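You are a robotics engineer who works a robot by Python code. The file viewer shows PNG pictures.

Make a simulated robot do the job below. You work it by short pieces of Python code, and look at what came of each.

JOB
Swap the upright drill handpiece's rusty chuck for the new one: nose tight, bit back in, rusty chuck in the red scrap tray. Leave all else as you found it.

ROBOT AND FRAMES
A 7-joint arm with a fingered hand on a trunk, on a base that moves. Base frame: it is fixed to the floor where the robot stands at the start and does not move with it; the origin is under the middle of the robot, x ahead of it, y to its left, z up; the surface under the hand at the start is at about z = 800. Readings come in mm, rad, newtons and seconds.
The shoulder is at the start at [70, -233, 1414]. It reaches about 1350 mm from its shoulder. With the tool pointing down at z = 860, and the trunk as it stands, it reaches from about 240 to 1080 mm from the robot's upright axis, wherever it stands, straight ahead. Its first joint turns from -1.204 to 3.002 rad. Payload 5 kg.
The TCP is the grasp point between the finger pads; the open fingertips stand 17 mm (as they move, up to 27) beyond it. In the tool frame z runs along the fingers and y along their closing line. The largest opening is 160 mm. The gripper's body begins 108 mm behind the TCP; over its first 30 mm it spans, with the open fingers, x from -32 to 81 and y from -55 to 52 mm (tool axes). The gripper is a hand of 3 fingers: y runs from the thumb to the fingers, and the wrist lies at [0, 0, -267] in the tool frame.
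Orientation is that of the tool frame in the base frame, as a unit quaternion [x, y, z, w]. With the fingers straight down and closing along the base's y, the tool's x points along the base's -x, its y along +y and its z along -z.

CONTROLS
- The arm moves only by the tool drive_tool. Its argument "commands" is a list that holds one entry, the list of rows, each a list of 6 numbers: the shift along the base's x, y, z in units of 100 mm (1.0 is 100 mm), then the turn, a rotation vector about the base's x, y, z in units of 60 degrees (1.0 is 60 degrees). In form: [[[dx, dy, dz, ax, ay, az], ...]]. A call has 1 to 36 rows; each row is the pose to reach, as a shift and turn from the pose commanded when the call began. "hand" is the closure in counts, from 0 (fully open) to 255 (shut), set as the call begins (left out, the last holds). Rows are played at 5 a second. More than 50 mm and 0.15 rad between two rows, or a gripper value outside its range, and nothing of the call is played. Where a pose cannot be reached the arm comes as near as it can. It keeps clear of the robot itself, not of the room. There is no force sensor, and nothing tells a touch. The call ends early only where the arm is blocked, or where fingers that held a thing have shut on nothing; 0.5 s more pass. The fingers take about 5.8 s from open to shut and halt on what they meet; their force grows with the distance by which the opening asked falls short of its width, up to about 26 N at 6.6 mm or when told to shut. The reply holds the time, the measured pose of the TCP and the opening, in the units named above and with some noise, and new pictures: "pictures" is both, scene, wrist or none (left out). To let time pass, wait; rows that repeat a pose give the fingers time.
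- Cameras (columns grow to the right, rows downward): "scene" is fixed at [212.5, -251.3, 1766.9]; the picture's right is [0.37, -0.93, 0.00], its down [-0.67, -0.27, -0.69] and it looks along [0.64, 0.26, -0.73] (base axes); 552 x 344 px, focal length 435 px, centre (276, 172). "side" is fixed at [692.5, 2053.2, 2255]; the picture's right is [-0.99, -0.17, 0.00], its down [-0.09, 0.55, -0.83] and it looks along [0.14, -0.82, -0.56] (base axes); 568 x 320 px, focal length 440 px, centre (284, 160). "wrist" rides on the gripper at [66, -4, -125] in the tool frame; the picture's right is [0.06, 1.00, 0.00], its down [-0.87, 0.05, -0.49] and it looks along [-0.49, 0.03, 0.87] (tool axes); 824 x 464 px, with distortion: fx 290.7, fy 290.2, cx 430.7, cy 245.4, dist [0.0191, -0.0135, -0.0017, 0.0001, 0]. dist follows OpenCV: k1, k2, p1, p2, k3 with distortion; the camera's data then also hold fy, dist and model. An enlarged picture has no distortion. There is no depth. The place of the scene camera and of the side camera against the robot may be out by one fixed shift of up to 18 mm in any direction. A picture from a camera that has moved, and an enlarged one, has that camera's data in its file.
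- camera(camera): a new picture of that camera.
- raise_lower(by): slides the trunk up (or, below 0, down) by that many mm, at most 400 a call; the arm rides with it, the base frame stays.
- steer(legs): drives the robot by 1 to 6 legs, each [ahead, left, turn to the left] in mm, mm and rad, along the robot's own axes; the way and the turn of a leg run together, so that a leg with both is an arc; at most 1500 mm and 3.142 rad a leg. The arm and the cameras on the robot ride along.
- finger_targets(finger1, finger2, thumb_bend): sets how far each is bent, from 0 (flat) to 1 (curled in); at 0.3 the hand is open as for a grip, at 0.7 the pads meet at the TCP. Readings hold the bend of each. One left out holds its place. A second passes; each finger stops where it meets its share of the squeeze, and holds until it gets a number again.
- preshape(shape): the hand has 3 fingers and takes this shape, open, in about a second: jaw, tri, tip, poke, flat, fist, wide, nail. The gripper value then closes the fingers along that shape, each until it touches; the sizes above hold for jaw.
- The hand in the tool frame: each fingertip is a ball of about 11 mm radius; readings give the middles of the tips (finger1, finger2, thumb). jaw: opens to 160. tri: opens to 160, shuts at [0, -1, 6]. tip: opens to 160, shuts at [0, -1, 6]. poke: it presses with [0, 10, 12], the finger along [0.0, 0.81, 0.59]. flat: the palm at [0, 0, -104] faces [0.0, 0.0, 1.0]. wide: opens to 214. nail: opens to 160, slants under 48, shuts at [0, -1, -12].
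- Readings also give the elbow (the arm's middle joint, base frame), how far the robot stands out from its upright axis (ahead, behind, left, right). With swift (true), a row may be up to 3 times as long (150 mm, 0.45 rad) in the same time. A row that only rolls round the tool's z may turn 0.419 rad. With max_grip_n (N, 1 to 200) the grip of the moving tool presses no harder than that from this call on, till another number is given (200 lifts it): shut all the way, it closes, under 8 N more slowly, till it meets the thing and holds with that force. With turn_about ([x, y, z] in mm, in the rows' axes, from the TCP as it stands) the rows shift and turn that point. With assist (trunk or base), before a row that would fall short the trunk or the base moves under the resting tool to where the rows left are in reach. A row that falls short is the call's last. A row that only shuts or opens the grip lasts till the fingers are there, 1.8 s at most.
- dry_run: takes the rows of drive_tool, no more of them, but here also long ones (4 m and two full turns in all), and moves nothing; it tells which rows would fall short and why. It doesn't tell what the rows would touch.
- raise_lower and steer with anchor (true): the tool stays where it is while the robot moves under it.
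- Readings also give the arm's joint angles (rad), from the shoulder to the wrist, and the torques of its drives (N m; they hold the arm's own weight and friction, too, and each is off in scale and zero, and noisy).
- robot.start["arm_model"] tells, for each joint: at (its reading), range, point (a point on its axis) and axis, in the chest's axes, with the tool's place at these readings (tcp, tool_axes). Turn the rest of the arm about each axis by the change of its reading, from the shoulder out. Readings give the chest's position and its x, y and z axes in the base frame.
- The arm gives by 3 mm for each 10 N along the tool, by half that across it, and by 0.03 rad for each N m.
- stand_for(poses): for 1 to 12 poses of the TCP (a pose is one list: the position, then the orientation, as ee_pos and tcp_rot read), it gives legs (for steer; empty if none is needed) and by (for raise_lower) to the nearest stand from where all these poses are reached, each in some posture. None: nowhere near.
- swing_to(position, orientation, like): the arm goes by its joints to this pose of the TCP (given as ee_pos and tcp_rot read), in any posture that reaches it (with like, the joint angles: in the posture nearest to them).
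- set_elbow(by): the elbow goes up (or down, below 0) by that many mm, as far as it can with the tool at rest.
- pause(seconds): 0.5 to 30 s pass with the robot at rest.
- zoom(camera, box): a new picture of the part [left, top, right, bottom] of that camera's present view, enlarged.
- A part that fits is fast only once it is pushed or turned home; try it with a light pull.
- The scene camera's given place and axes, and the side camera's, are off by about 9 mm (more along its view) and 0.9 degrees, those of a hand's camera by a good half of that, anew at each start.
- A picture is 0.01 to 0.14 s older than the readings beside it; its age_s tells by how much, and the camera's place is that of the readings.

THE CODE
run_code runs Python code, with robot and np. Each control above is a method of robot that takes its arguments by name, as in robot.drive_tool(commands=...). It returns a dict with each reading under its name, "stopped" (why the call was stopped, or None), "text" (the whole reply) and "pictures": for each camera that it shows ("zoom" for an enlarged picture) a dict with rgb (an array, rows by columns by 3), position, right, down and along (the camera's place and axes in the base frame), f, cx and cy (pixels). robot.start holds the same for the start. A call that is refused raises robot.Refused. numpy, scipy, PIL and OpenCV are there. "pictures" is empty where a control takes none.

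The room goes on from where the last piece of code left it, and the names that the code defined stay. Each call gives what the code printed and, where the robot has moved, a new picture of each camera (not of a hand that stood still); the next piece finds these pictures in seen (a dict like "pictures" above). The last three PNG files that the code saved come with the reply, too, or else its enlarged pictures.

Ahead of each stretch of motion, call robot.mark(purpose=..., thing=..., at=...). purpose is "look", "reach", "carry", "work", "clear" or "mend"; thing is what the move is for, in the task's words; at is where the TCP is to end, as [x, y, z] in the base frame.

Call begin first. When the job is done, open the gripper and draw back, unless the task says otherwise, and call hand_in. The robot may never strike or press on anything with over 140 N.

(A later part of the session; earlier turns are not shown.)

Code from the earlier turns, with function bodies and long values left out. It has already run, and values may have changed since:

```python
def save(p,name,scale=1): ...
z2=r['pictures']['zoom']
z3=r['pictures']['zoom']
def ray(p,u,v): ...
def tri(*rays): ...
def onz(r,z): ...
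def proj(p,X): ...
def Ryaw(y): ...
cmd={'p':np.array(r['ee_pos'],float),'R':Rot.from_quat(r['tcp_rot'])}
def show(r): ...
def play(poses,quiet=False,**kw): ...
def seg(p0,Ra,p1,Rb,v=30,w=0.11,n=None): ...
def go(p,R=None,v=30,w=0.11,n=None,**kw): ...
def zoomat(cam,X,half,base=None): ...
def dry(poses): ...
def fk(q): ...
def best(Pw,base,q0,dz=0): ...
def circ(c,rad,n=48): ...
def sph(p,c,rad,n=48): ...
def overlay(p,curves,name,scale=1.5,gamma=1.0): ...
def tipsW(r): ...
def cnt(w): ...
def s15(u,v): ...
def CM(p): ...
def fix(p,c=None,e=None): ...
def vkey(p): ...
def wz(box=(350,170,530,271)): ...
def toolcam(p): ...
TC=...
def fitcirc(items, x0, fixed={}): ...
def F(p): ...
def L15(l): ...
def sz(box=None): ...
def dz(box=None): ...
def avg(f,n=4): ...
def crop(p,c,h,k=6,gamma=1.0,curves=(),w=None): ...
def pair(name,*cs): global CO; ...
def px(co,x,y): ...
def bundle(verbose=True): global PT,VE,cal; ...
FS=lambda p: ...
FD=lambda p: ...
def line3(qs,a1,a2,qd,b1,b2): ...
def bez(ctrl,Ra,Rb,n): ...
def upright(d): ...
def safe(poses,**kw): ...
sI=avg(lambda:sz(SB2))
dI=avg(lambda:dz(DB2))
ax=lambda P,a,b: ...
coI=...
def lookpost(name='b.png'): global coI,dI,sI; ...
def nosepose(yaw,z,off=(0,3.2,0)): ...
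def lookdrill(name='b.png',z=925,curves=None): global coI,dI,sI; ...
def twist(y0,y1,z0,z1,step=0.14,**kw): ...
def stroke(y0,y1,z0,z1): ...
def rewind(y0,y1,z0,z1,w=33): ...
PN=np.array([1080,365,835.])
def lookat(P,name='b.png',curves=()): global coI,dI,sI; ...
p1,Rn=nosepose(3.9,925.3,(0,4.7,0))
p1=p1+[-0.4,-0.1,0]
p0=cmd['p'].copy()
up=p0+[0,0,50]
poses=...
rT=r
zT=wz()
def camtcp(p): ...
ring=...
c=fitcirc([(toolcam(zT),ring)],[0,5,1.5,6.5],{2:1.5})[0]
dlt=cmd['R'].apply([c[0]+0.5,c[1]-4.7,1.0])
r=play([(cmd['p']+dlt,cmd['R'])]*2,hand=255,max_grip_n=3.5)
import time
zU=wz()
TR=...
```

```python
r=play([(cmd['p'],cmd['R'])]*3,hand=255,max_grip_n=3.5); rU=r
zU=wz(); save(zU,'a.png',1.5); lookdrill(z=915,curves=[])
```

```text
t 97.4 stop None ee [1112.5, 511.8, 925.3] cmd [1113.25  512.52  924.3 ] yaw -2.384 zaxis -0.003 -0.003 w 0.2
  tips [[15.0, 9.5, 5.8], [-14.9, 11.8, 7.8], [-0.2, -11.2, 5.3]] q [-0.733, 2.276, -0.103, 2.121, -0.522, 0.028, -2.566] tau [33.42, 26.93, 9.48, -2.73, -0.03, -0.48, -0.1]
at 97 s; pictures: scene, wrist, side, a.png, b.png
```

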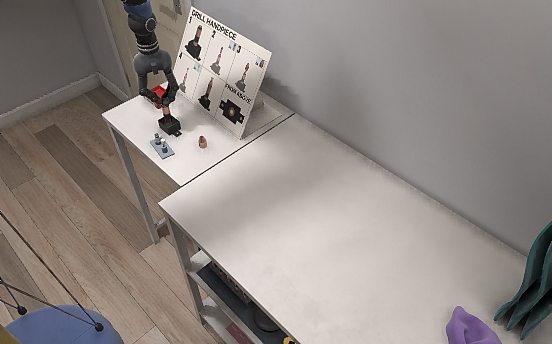

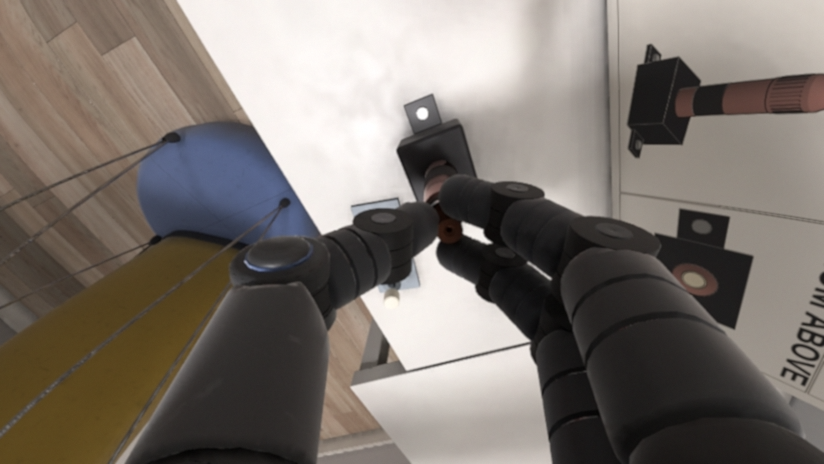

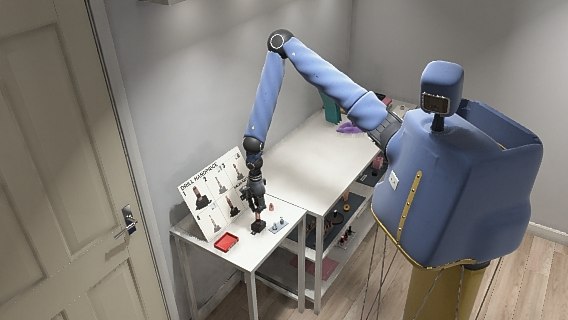

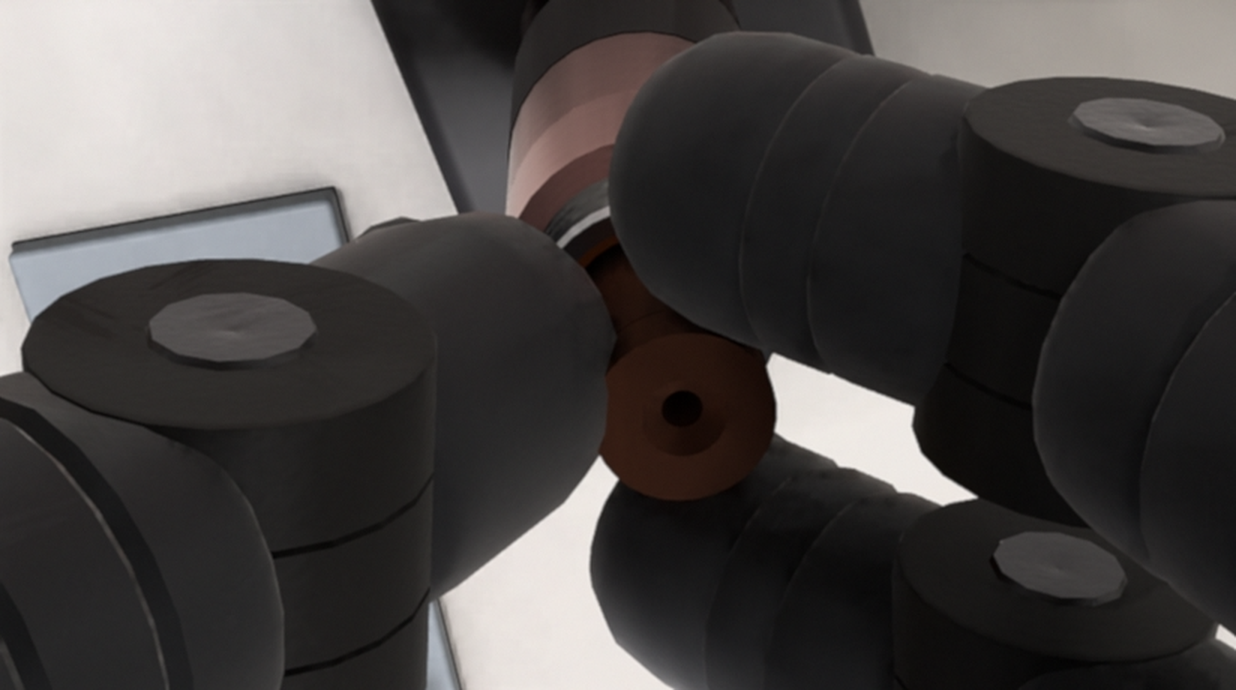

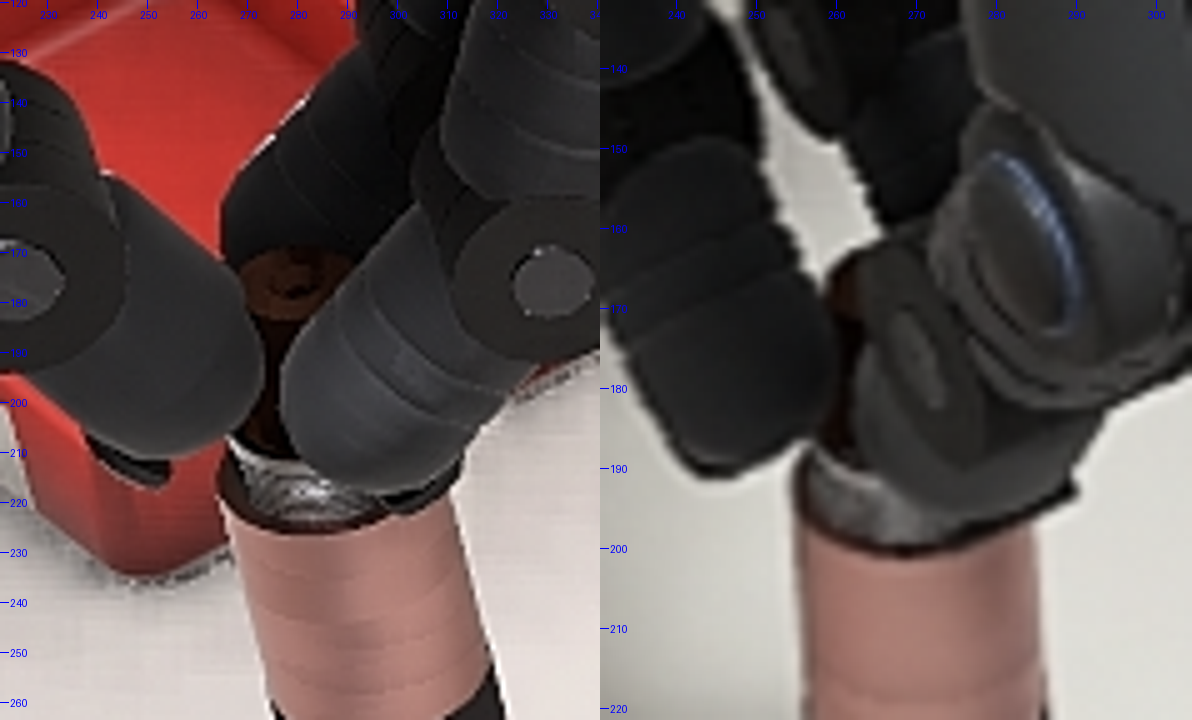

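```python
robot.mark(purpose='carry',thing='rusty chuck',at=[1228,628,842])
r=go(cmd['p']+[-0.5,0.5,12],n=3); rV=r
zV=wz(); save(zV,'a.png',1.5); lookdrill(z=920,curves=[])
p0=cmd['p'].copy(); up=p0+[0,0,28]
for PTR in ([1232,632,843.],[1222,624,843.]):
    PTR=np.array(PTR)
    poses=[(p0+[0,0,h],cmd['R']) for h in (5,15,28)]+bez([up,up+[0,0,25],[1200,600,990],PTR+[0,0,80],PTR],cmd['R'],cmd['R'],13)
    print(dry(poses))
```

```text
t 98.4 stop None ee [1112.6, 513.0, 937.6] cmd [1112.75  513.02  936.3 ] yaw -2.384 zaxis -0.001 -0.003 w 0.2
  tips [[16.3, 8.2, 4.3], [-14.4, 8.0, 5.1], [1.0, -8.8, 5.3]] q [-0.702, 2.281, -0.113, 2.133, -0.532, 0.042, -2.562] tau [32.61, 28.16, 9.65, -2.33, -0.46, -0.3, -0.03]
every row is in reach
fingertips at the last pose, as now bent (base frame): [[1250.0, 635.0, 839.0], [1227.0, 616.0, 839.0], [1226.0, 638.0, 839.0]]
every row is in reach
fingertips at the last pose, as now bent (base frame): [[1240.0, 627.0, 839.0], [1217.0, 608.0, 839.0], [1216.0, 630.0, 839.0]]
at 98 s; pictures: scene, wrist, side, a.png, b.png
```

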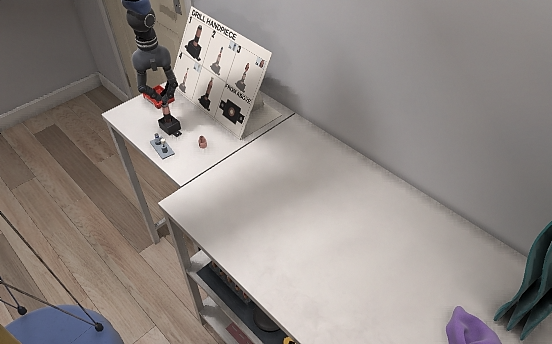

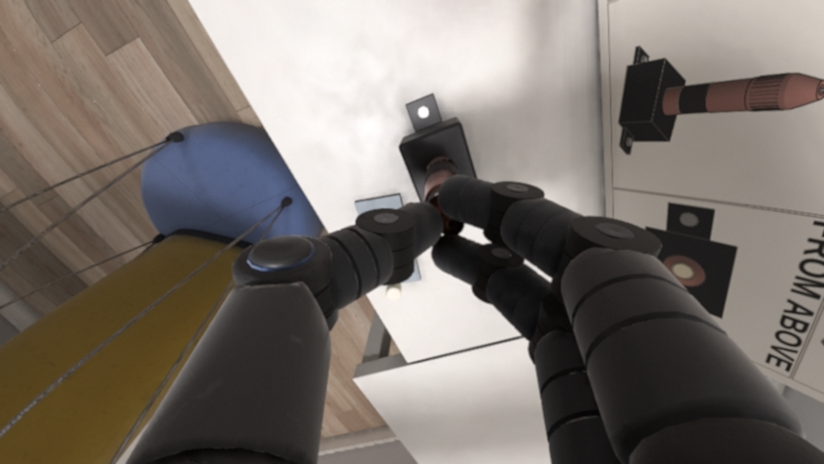

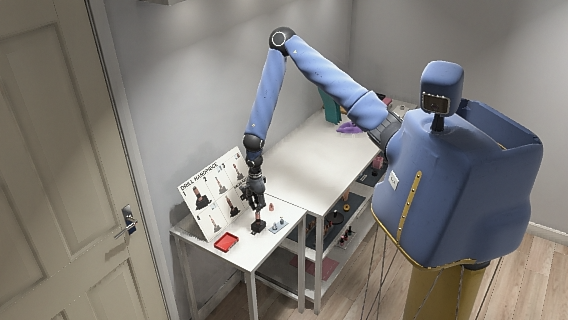

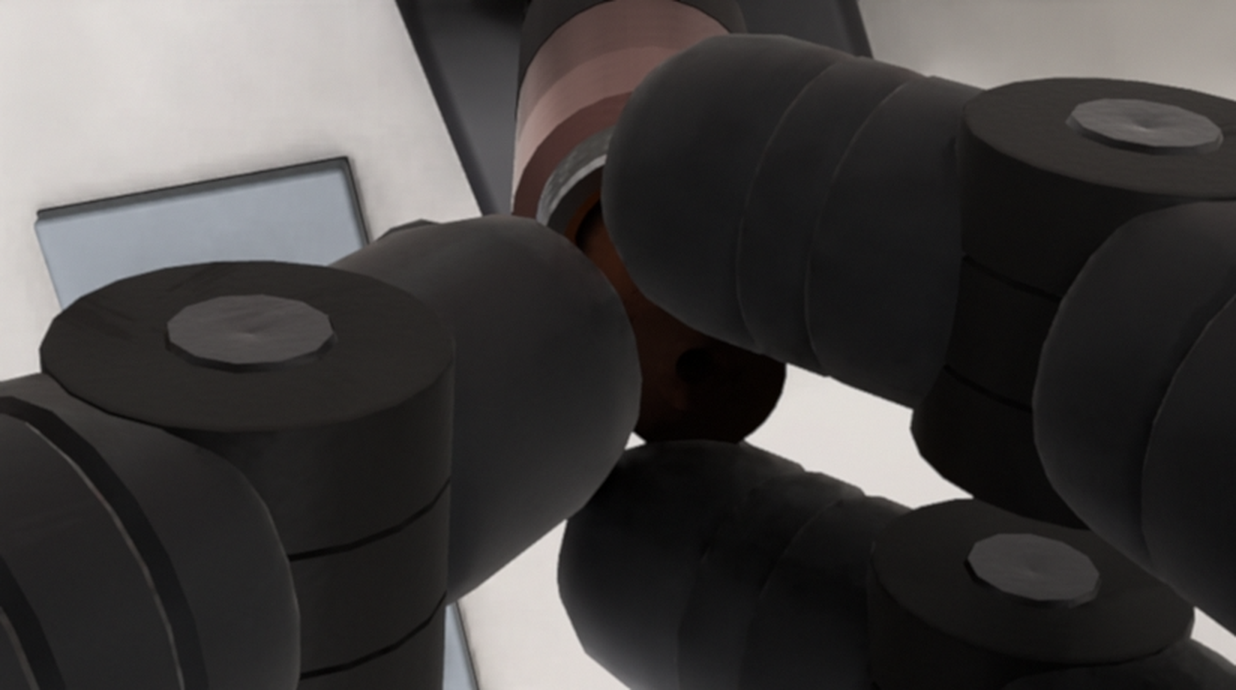

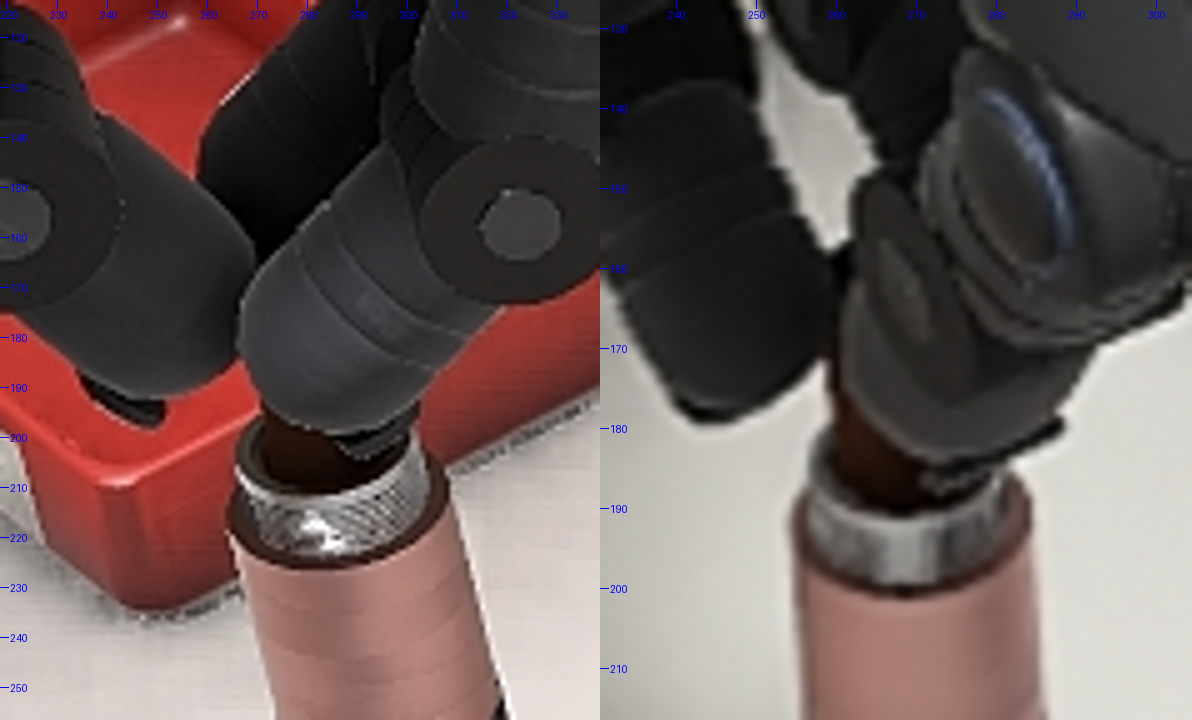

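```python
def force(r,r0):
    q=np.array(r['joint angles']); p,M,_=fk(q); J=np.array([(fk(q+1e-4*e)[0]-p)/1e-4/1000 for e in np.eye(7)])
    w=1/np.array([.6,.6,.35,.4,.06,.06,.04]); dt=np.array(r['joint torques'])-np.array(r0['joint torques'])
    f=np.linalg.lstsq(J*w[:,None],dt*w,rcond=None)[0]; return M.T@f   # force of the hand on the thing, tool frame
print(force(rU,rT),force(rV,rT))
robot.mark(purpose='mend',thing='rusty chuck',at=[1113.2,512.5,924])
r=go([1113.25,512.5,930],n=2,hand=cnt(13)); rW=r
zW=wz(); save(zW,'a.png',1.5); lookdrill(z=915,curves=[])
```

```text
[1.67 2.14 0.78] [ 0.35  2.18 -1.47]
t 99.2 stop None ee [1114.3, 512.5, 930.5] cmd [1113.25  512.5   930.  ] yaw -2.384 zaxis -0.001 -0.003 w 13.8
  tips [[15.0, 16.3, 6.2], [-15.1, 16.8, 5.7], [0.7, -18.6, 4.0]] q [-0.717, 2.278, -0.108, 2.126, -0.527, 0.035, -2.566] tau [33.16, 26.89, 9.26, -0.52, -0.01, 0.1, -0.03]
at 99 s; pictures: scene, wrist, side, a.png, b.png
```

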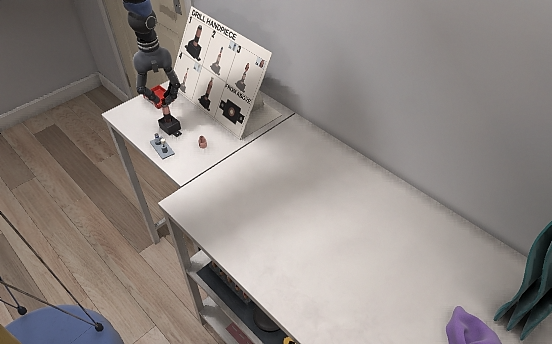

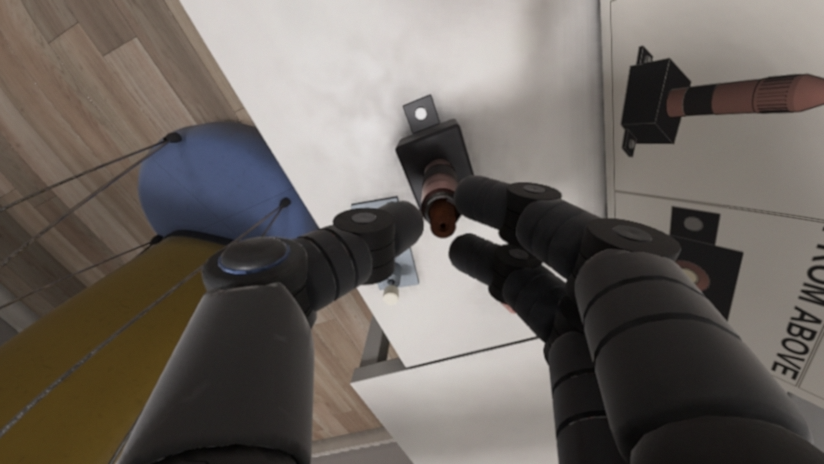

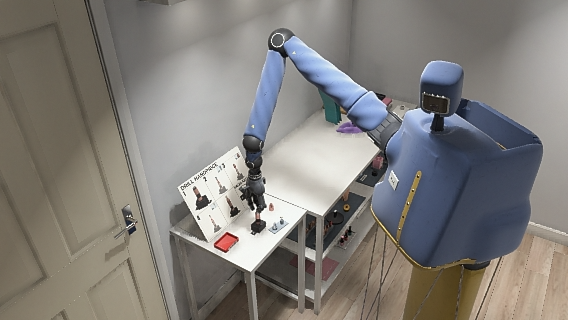

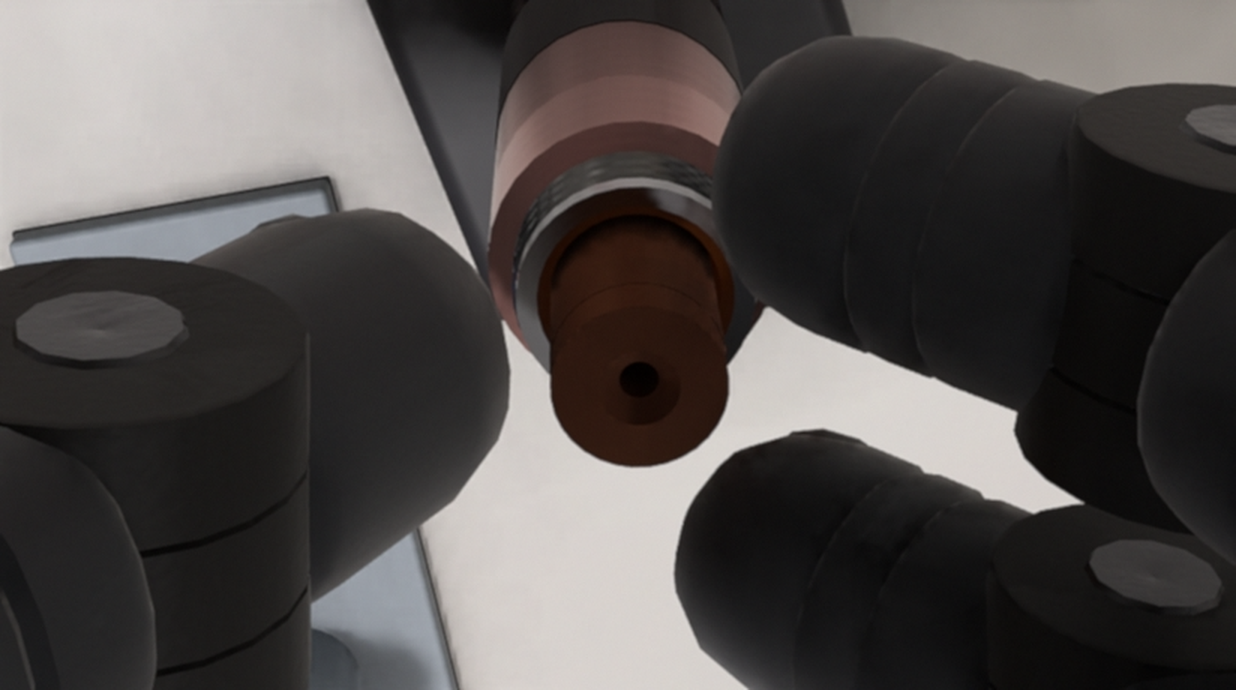

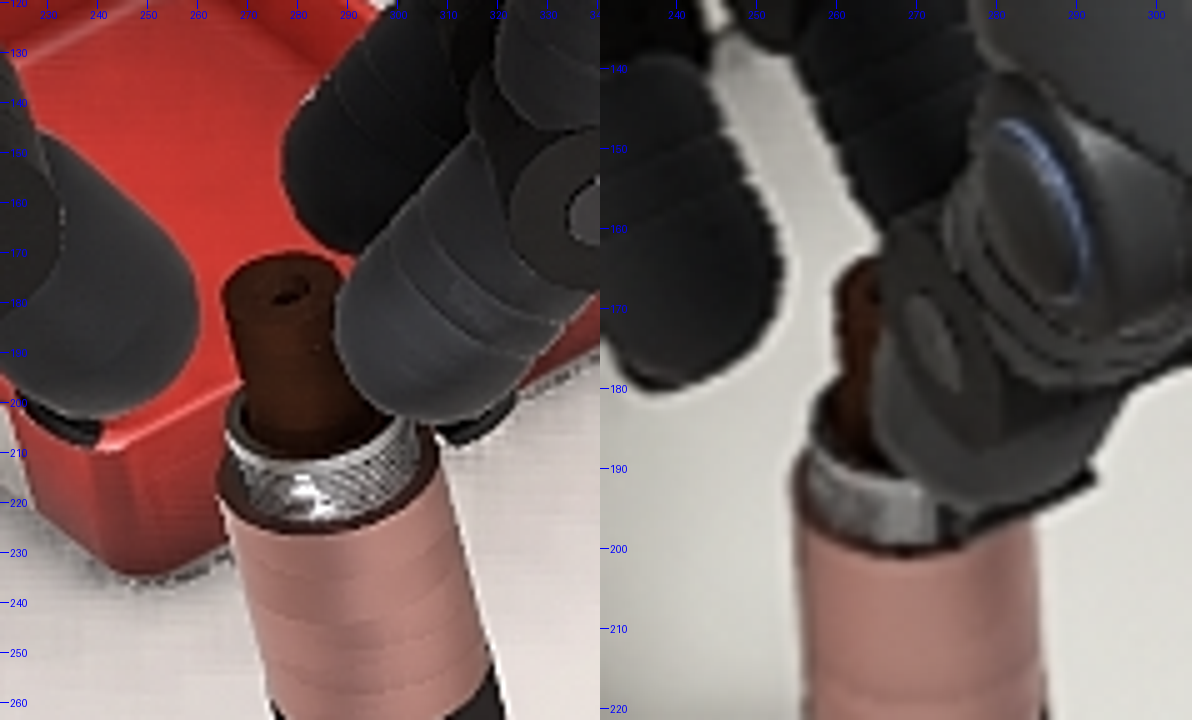

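```python
r=go(np.array([1113.25,512.5,923.2])+cmd['R'].apply([0,-0.4,0]),n=2,max_grip_n=12); rX0=r
zX0=wz(); save(zX0,'c.png',1.5)
r=robot.finger_targets(finger1=0.716,finger2=0.716,thumb_bend=0.692); show(r); print(r['bend'],force(r,rX0)); rX=r
zX=wz(); save(zX,'a.png',1.5); lookdrill(z=915,curves=[])
```

```text
t 99.9 stop None ee [1114.7, 512.3, 922.8] cmd [1112.97  512.79  923.2 ] yaw -2.384 zaxis -0.003 -0.003 w 15.3
  tips [[15.0, 16.3, 6.2], [-15.1, 16.8, 5.7], [0.7, -18.6, 4.0]] q [-0.738, 2.276, -0.099, 2.119, -0.524, 0.026, -2.566] tau [33.25, 25.97, 9.04, 0.09, -0.02, 0.12, -0.13]
t 101.2 stop None ee [1113.6, 512.4, 924.3] cmd [1112.97  512.79  923.2 ] yaw -2.384 zaxis -0.002 -0.005 w 12.5
  tips [[14.6, 8.1, 5.0], [-15.3, 9.5, 6.2], [0.4, -14.4, 4.9]] q [-0.738, 2.276, -0.099, 2.119, -0.524, 0.026, -2.566] tau [32.79, 27.08, 11.38, 0.58, 0.98, 0.48, 0.0]
[0.71, 0.7, 0.69] [ 1.67 -2.59 -0.58]
at 101 s; pictures: scene, wrist, side, c.png, a.png, b.png
```

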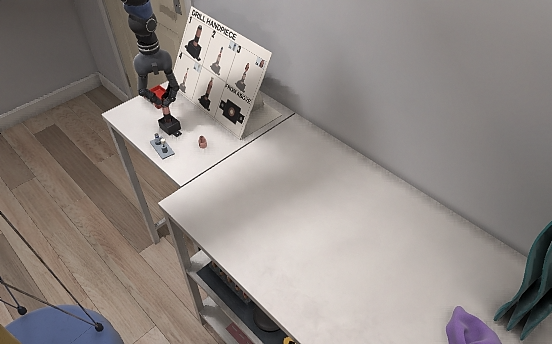

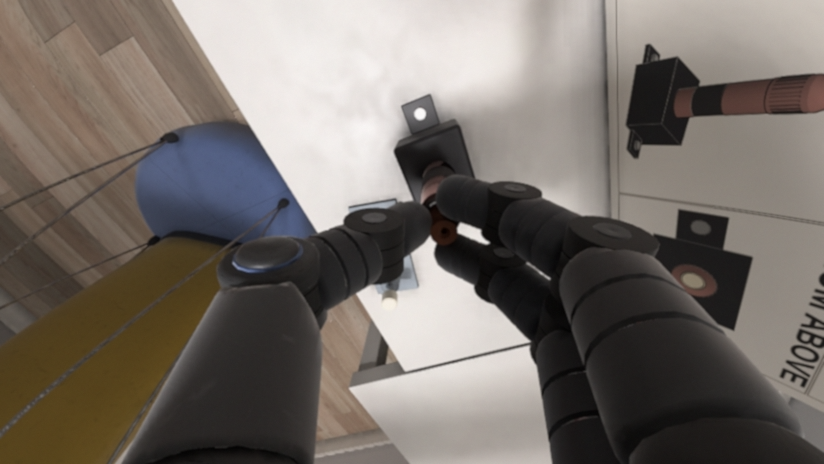

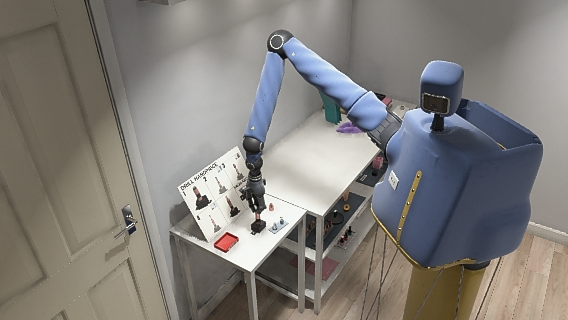

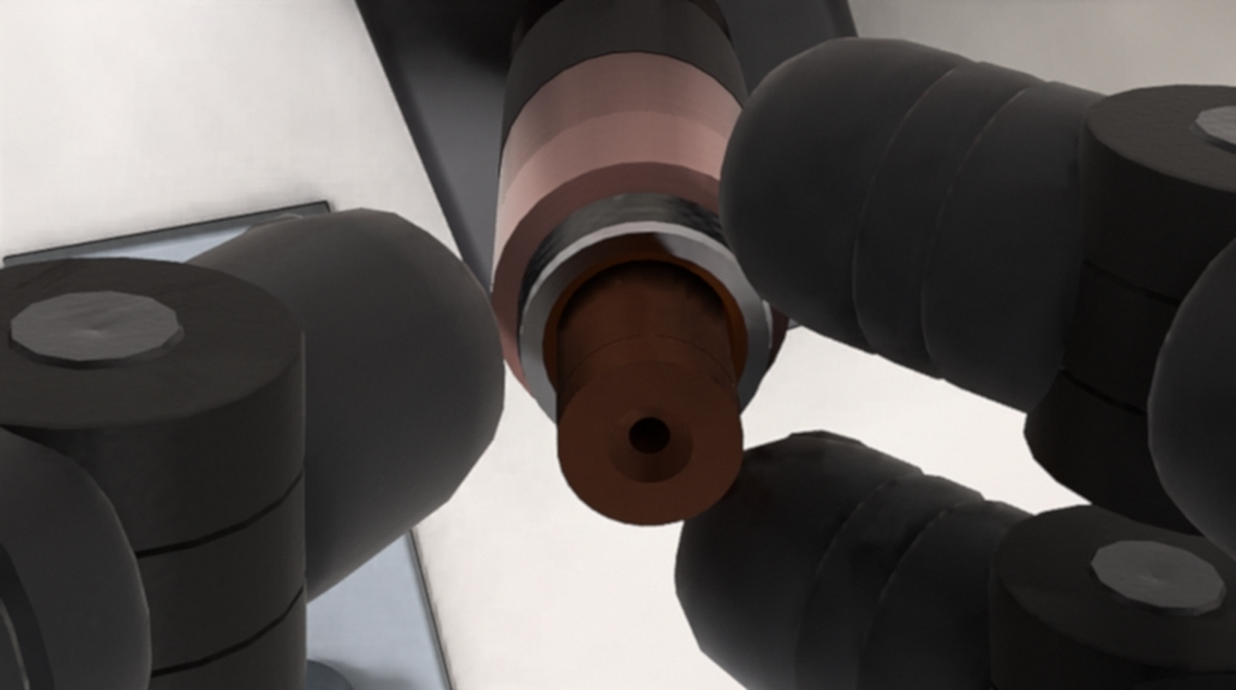

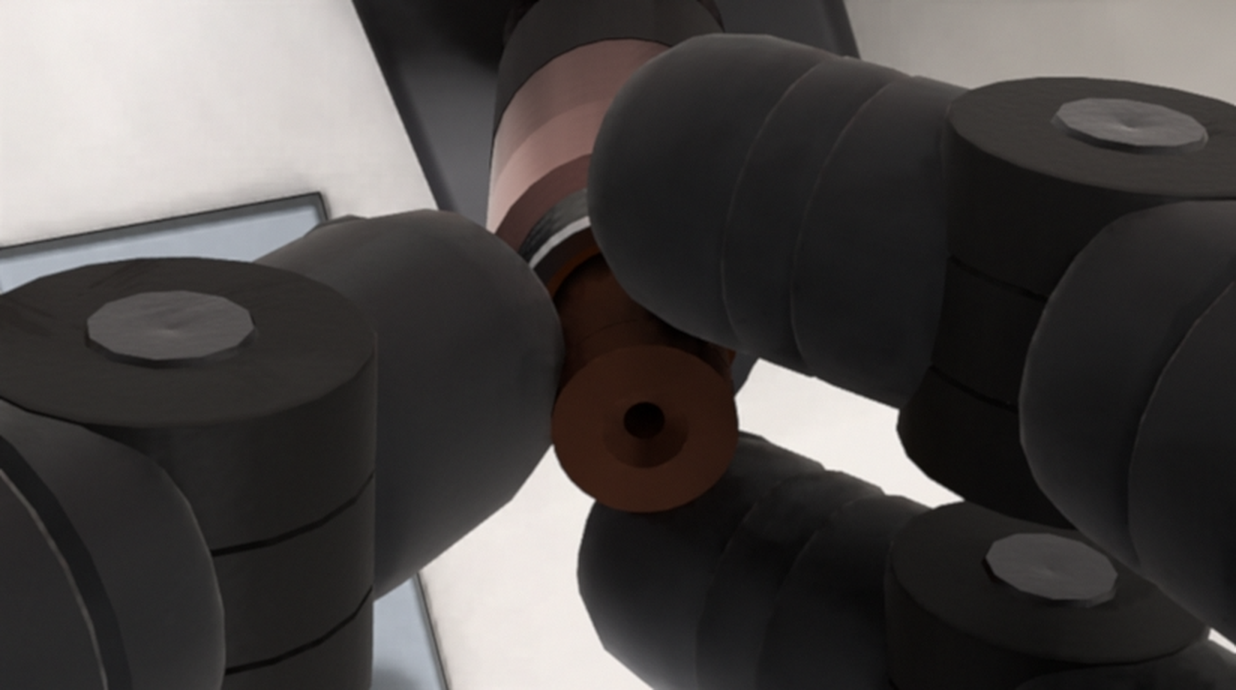

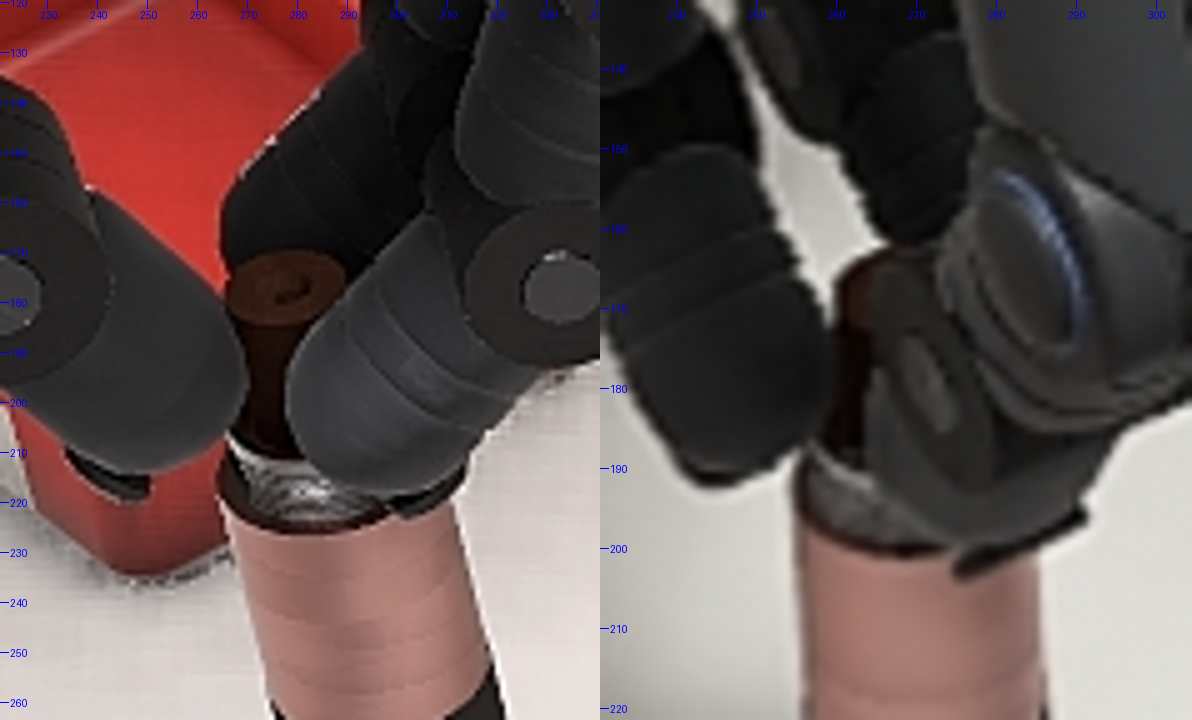

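```python
r=robot.finger_targets(thumb_bend=0.696); show(r); print(r['bend'],force(r,rX0))
zX=wz()
robot.mark(purpose='carry',thing='rusty chuck',at=[1232,632,843])
p0=cmd['p']+cmd['R'].apply([-0.5,0.1,0])
r=play([(p0+[0,0,h],cmd['R']) for h in (0.5,3,7,11)]); print(force(r,rX0)); rY=r
zY=wz(); pair('a.png',crop(zX,(435,260),110,3,w=100,gamma=0.7),crop(zY,(435,260),110,3,w=100,gamma=0.7)); lookdrill(z=920,curves=[])
```

```text
t 102.5 stop None ee [1113.7, 512.3, 924.2] cmd [1112.97  512.79  923.2 ] yaw -2.382 zaxis -0.000 -0.004 w 12.5
  tips [[15.1, 7.8, 3.4], [-15.4, 8.9, 5.9], [-0.4, -15.8, 5.7]] q [-0.738, 2.276, -0.099, 2.119, -0.525, 0.026, -2.566] tau [33.32, 26.7, 11.96, 1.1, 1.27, 0.67, -0.04]
[0.71, 0.71, 0.69] [ 1.96 -3.63 -1.16]
t 103.8 stop None ee [1113.0, 511.9, 934.0] cmd [1112.68  512.37  934.2 ] yaw -2.384 zaxis -0.004 -0.001 w 11.7
  tips [[14.9, 7.7, 5.1], [-15.4, 10.8, 5.6], [0.0, -14.1, 5.6]] q [-0.709, 2.278, -0.112, 2.129, -0.532, 0.038, -2.566] tau [31.81, 27.47, 9.73, -0.62, -0.19, 0.26, -0.04]
[-0.53 -0.07 -1.46]
at 104 s; pictures: scene, wrist, side, a.png, b.png
```

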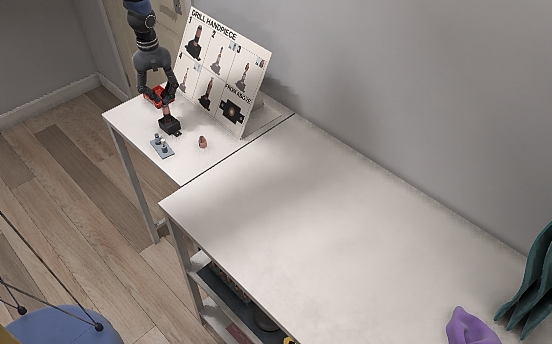

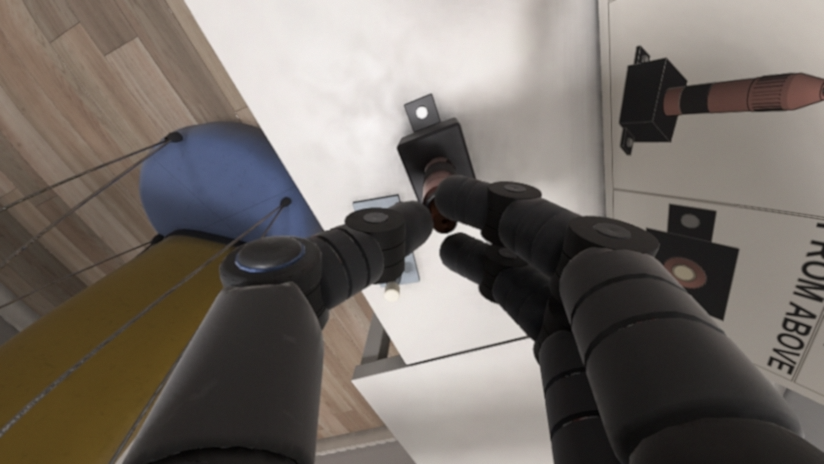

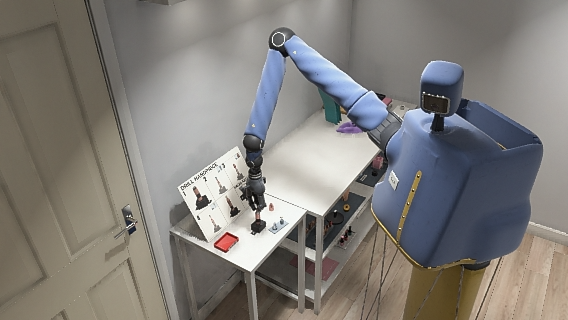

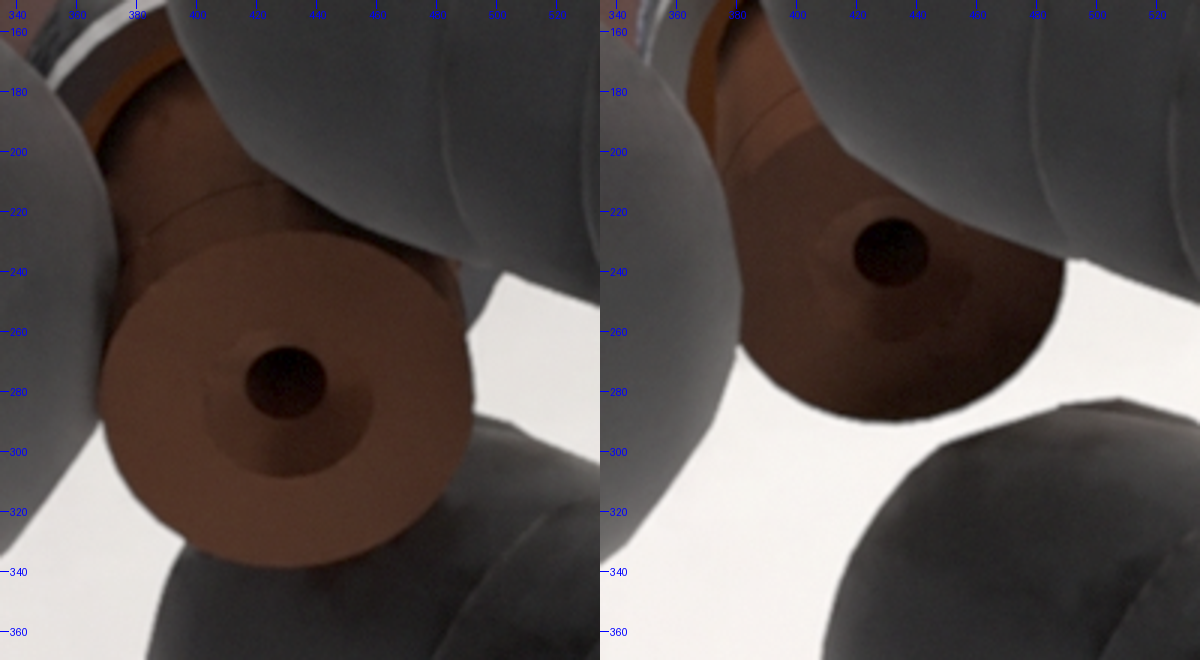

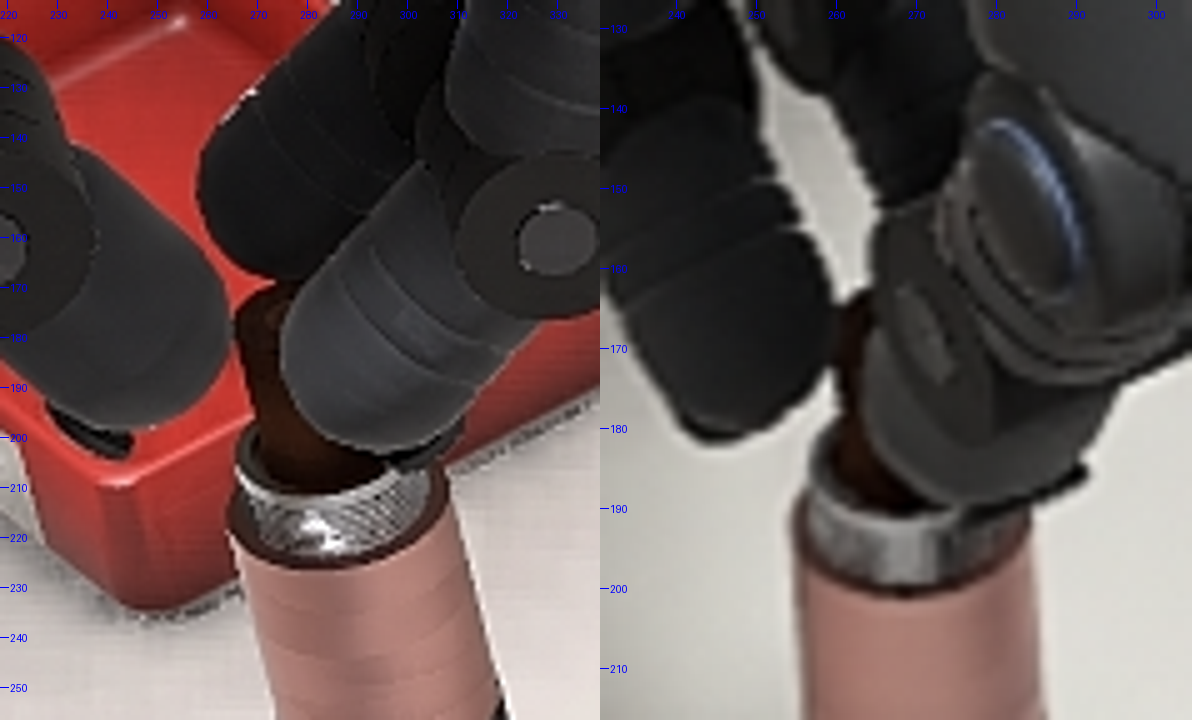

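```python
c=onz(ray(toolcam(zX0),*s15(650.5,442.5)),922.9-924.4); print('chuck in tool at X0',c)
robot.mark(purpose='mend',thing='rusty chuck',at=[1121,516,924])
pX0=np.array([1112.97,512.79,923.2])
PIN=np.array([-8.1,0.3,0])
p1=pX0+cmd['R'].apply([c[0]-PIN[0],c[1]+0.3-PIN[1],-1.0]); print(p1)
r=play([(cmd['p']+[0,0,1],cmd['R']),((cmd['p']+p1)/2+[0,0,5],cmd['R']),(p1+[0,0,6],cmd['R']),(p1,cmd['R'])],hand=cnt(20)); rZ0=r
zZ0=wz(); save(zZ0,'a.png',1.5); print(camtcp(zZ0))
```

```text
chuck in tool at X0 [-1.74  3.58 -1.5 ]
[1120.05  514.57  924.2 ]
t 105.2 stop None ee [1120.7, 513.8, 925.7] cmd [1120.05  514.57  924.2 ] yaw -2.384 zaxis -0.004 -0.001 w 18.9
  tips [[14.4, 19.8, 6.3], [-14.9, 19.5, 6.7], [0.1, -22.0, 5.3]] q [-0.742, 2.278, -0.093, 2.107, -0.525, 0.038, -2.566] tau [32.73, 26.19, 9.5, -0.71, -0.03, 0.07, -0.1]
[1119.61  515.16  924.29]
at 105 s; pictures: scene, wrist, side, a.png
```

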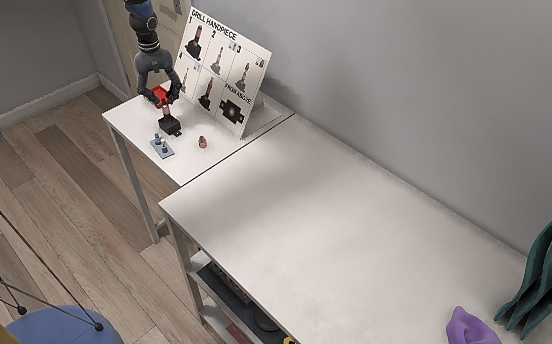

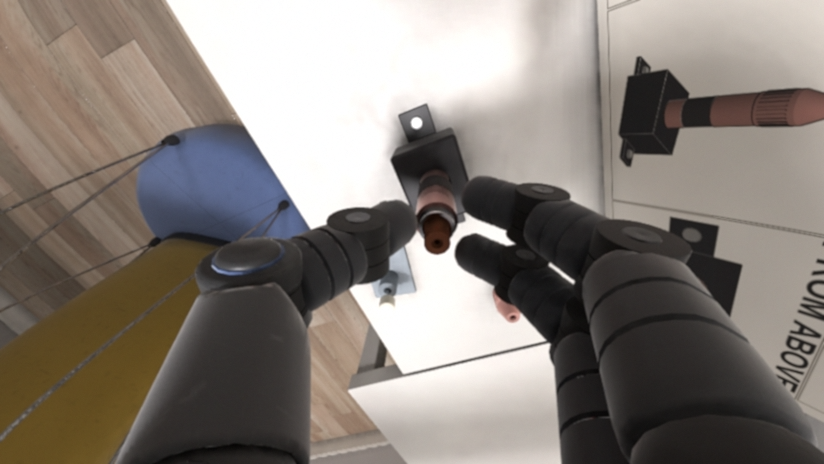

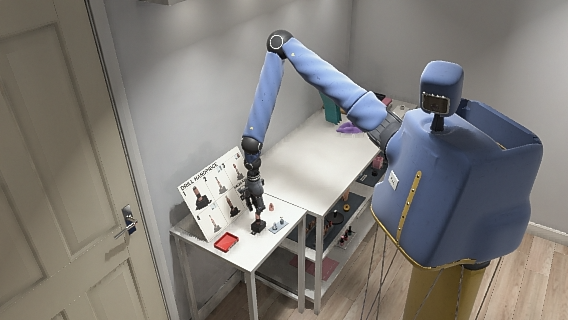

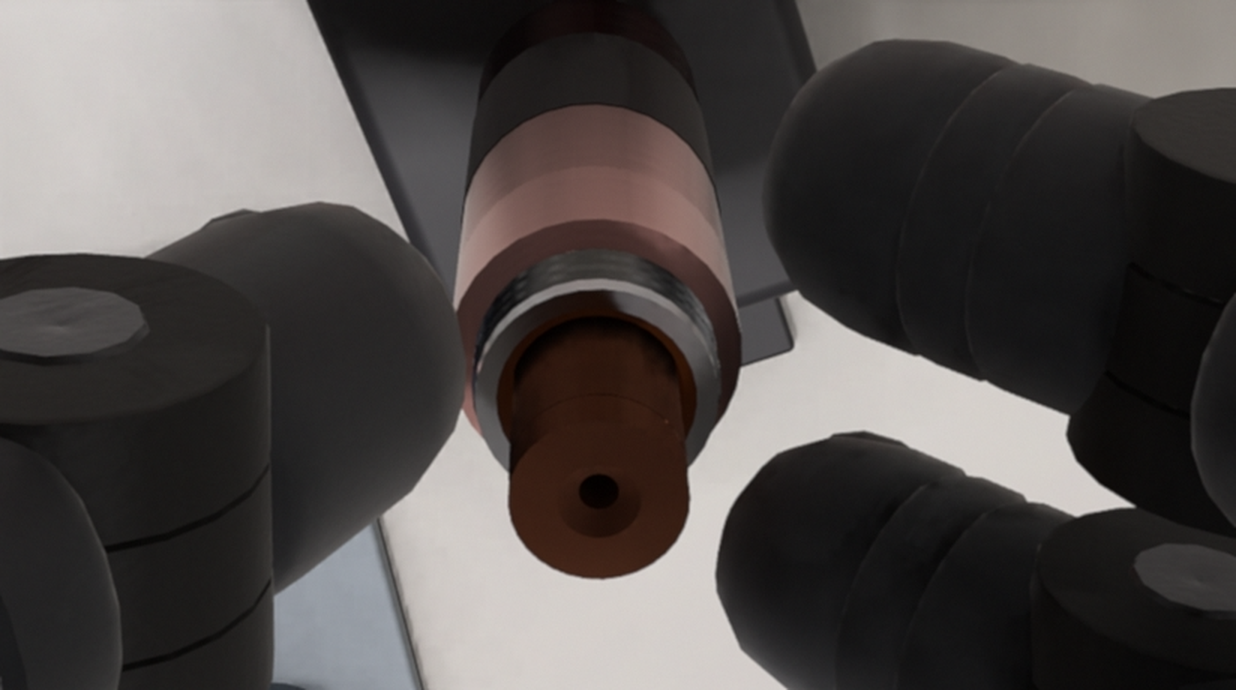

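```python
print(onz(ray(toolcam(zZ0),*s15(599,502)),0.3))
r=play([(cmd['p'],cmd['R'])],hand=255,max_grip_n=9); rZ=r; print(force(r,rZ0))
zZ=wz(); save(zZ,'a.png',1.5); lookdrill(z=915,curves=[])
```

```text
[-7.69  0.41  0.3 ]
t 106.7 stop None ee [1118.9, 515.4, 923.5] cmd [1120.05  514.57  924.2 ] yaw -2.384 zaxis -0.004 -0.001 w 1.5
  tips [[14.6, 4.8, 4.6], [-15.5, 14.1, 7.0], [-0.4, -11.4, 5.6]] q [-0.742, 2.278, -0.091, 2.107, -0.524, 0.038, -2.566] tau [33.51, 26.2, 8.04, -2.08, -0.77, -0.29, -0.11]
[-0.99  2.33 -0.91]
at 107 s; pictures: scene, wrist, side, a.png, b.png
```

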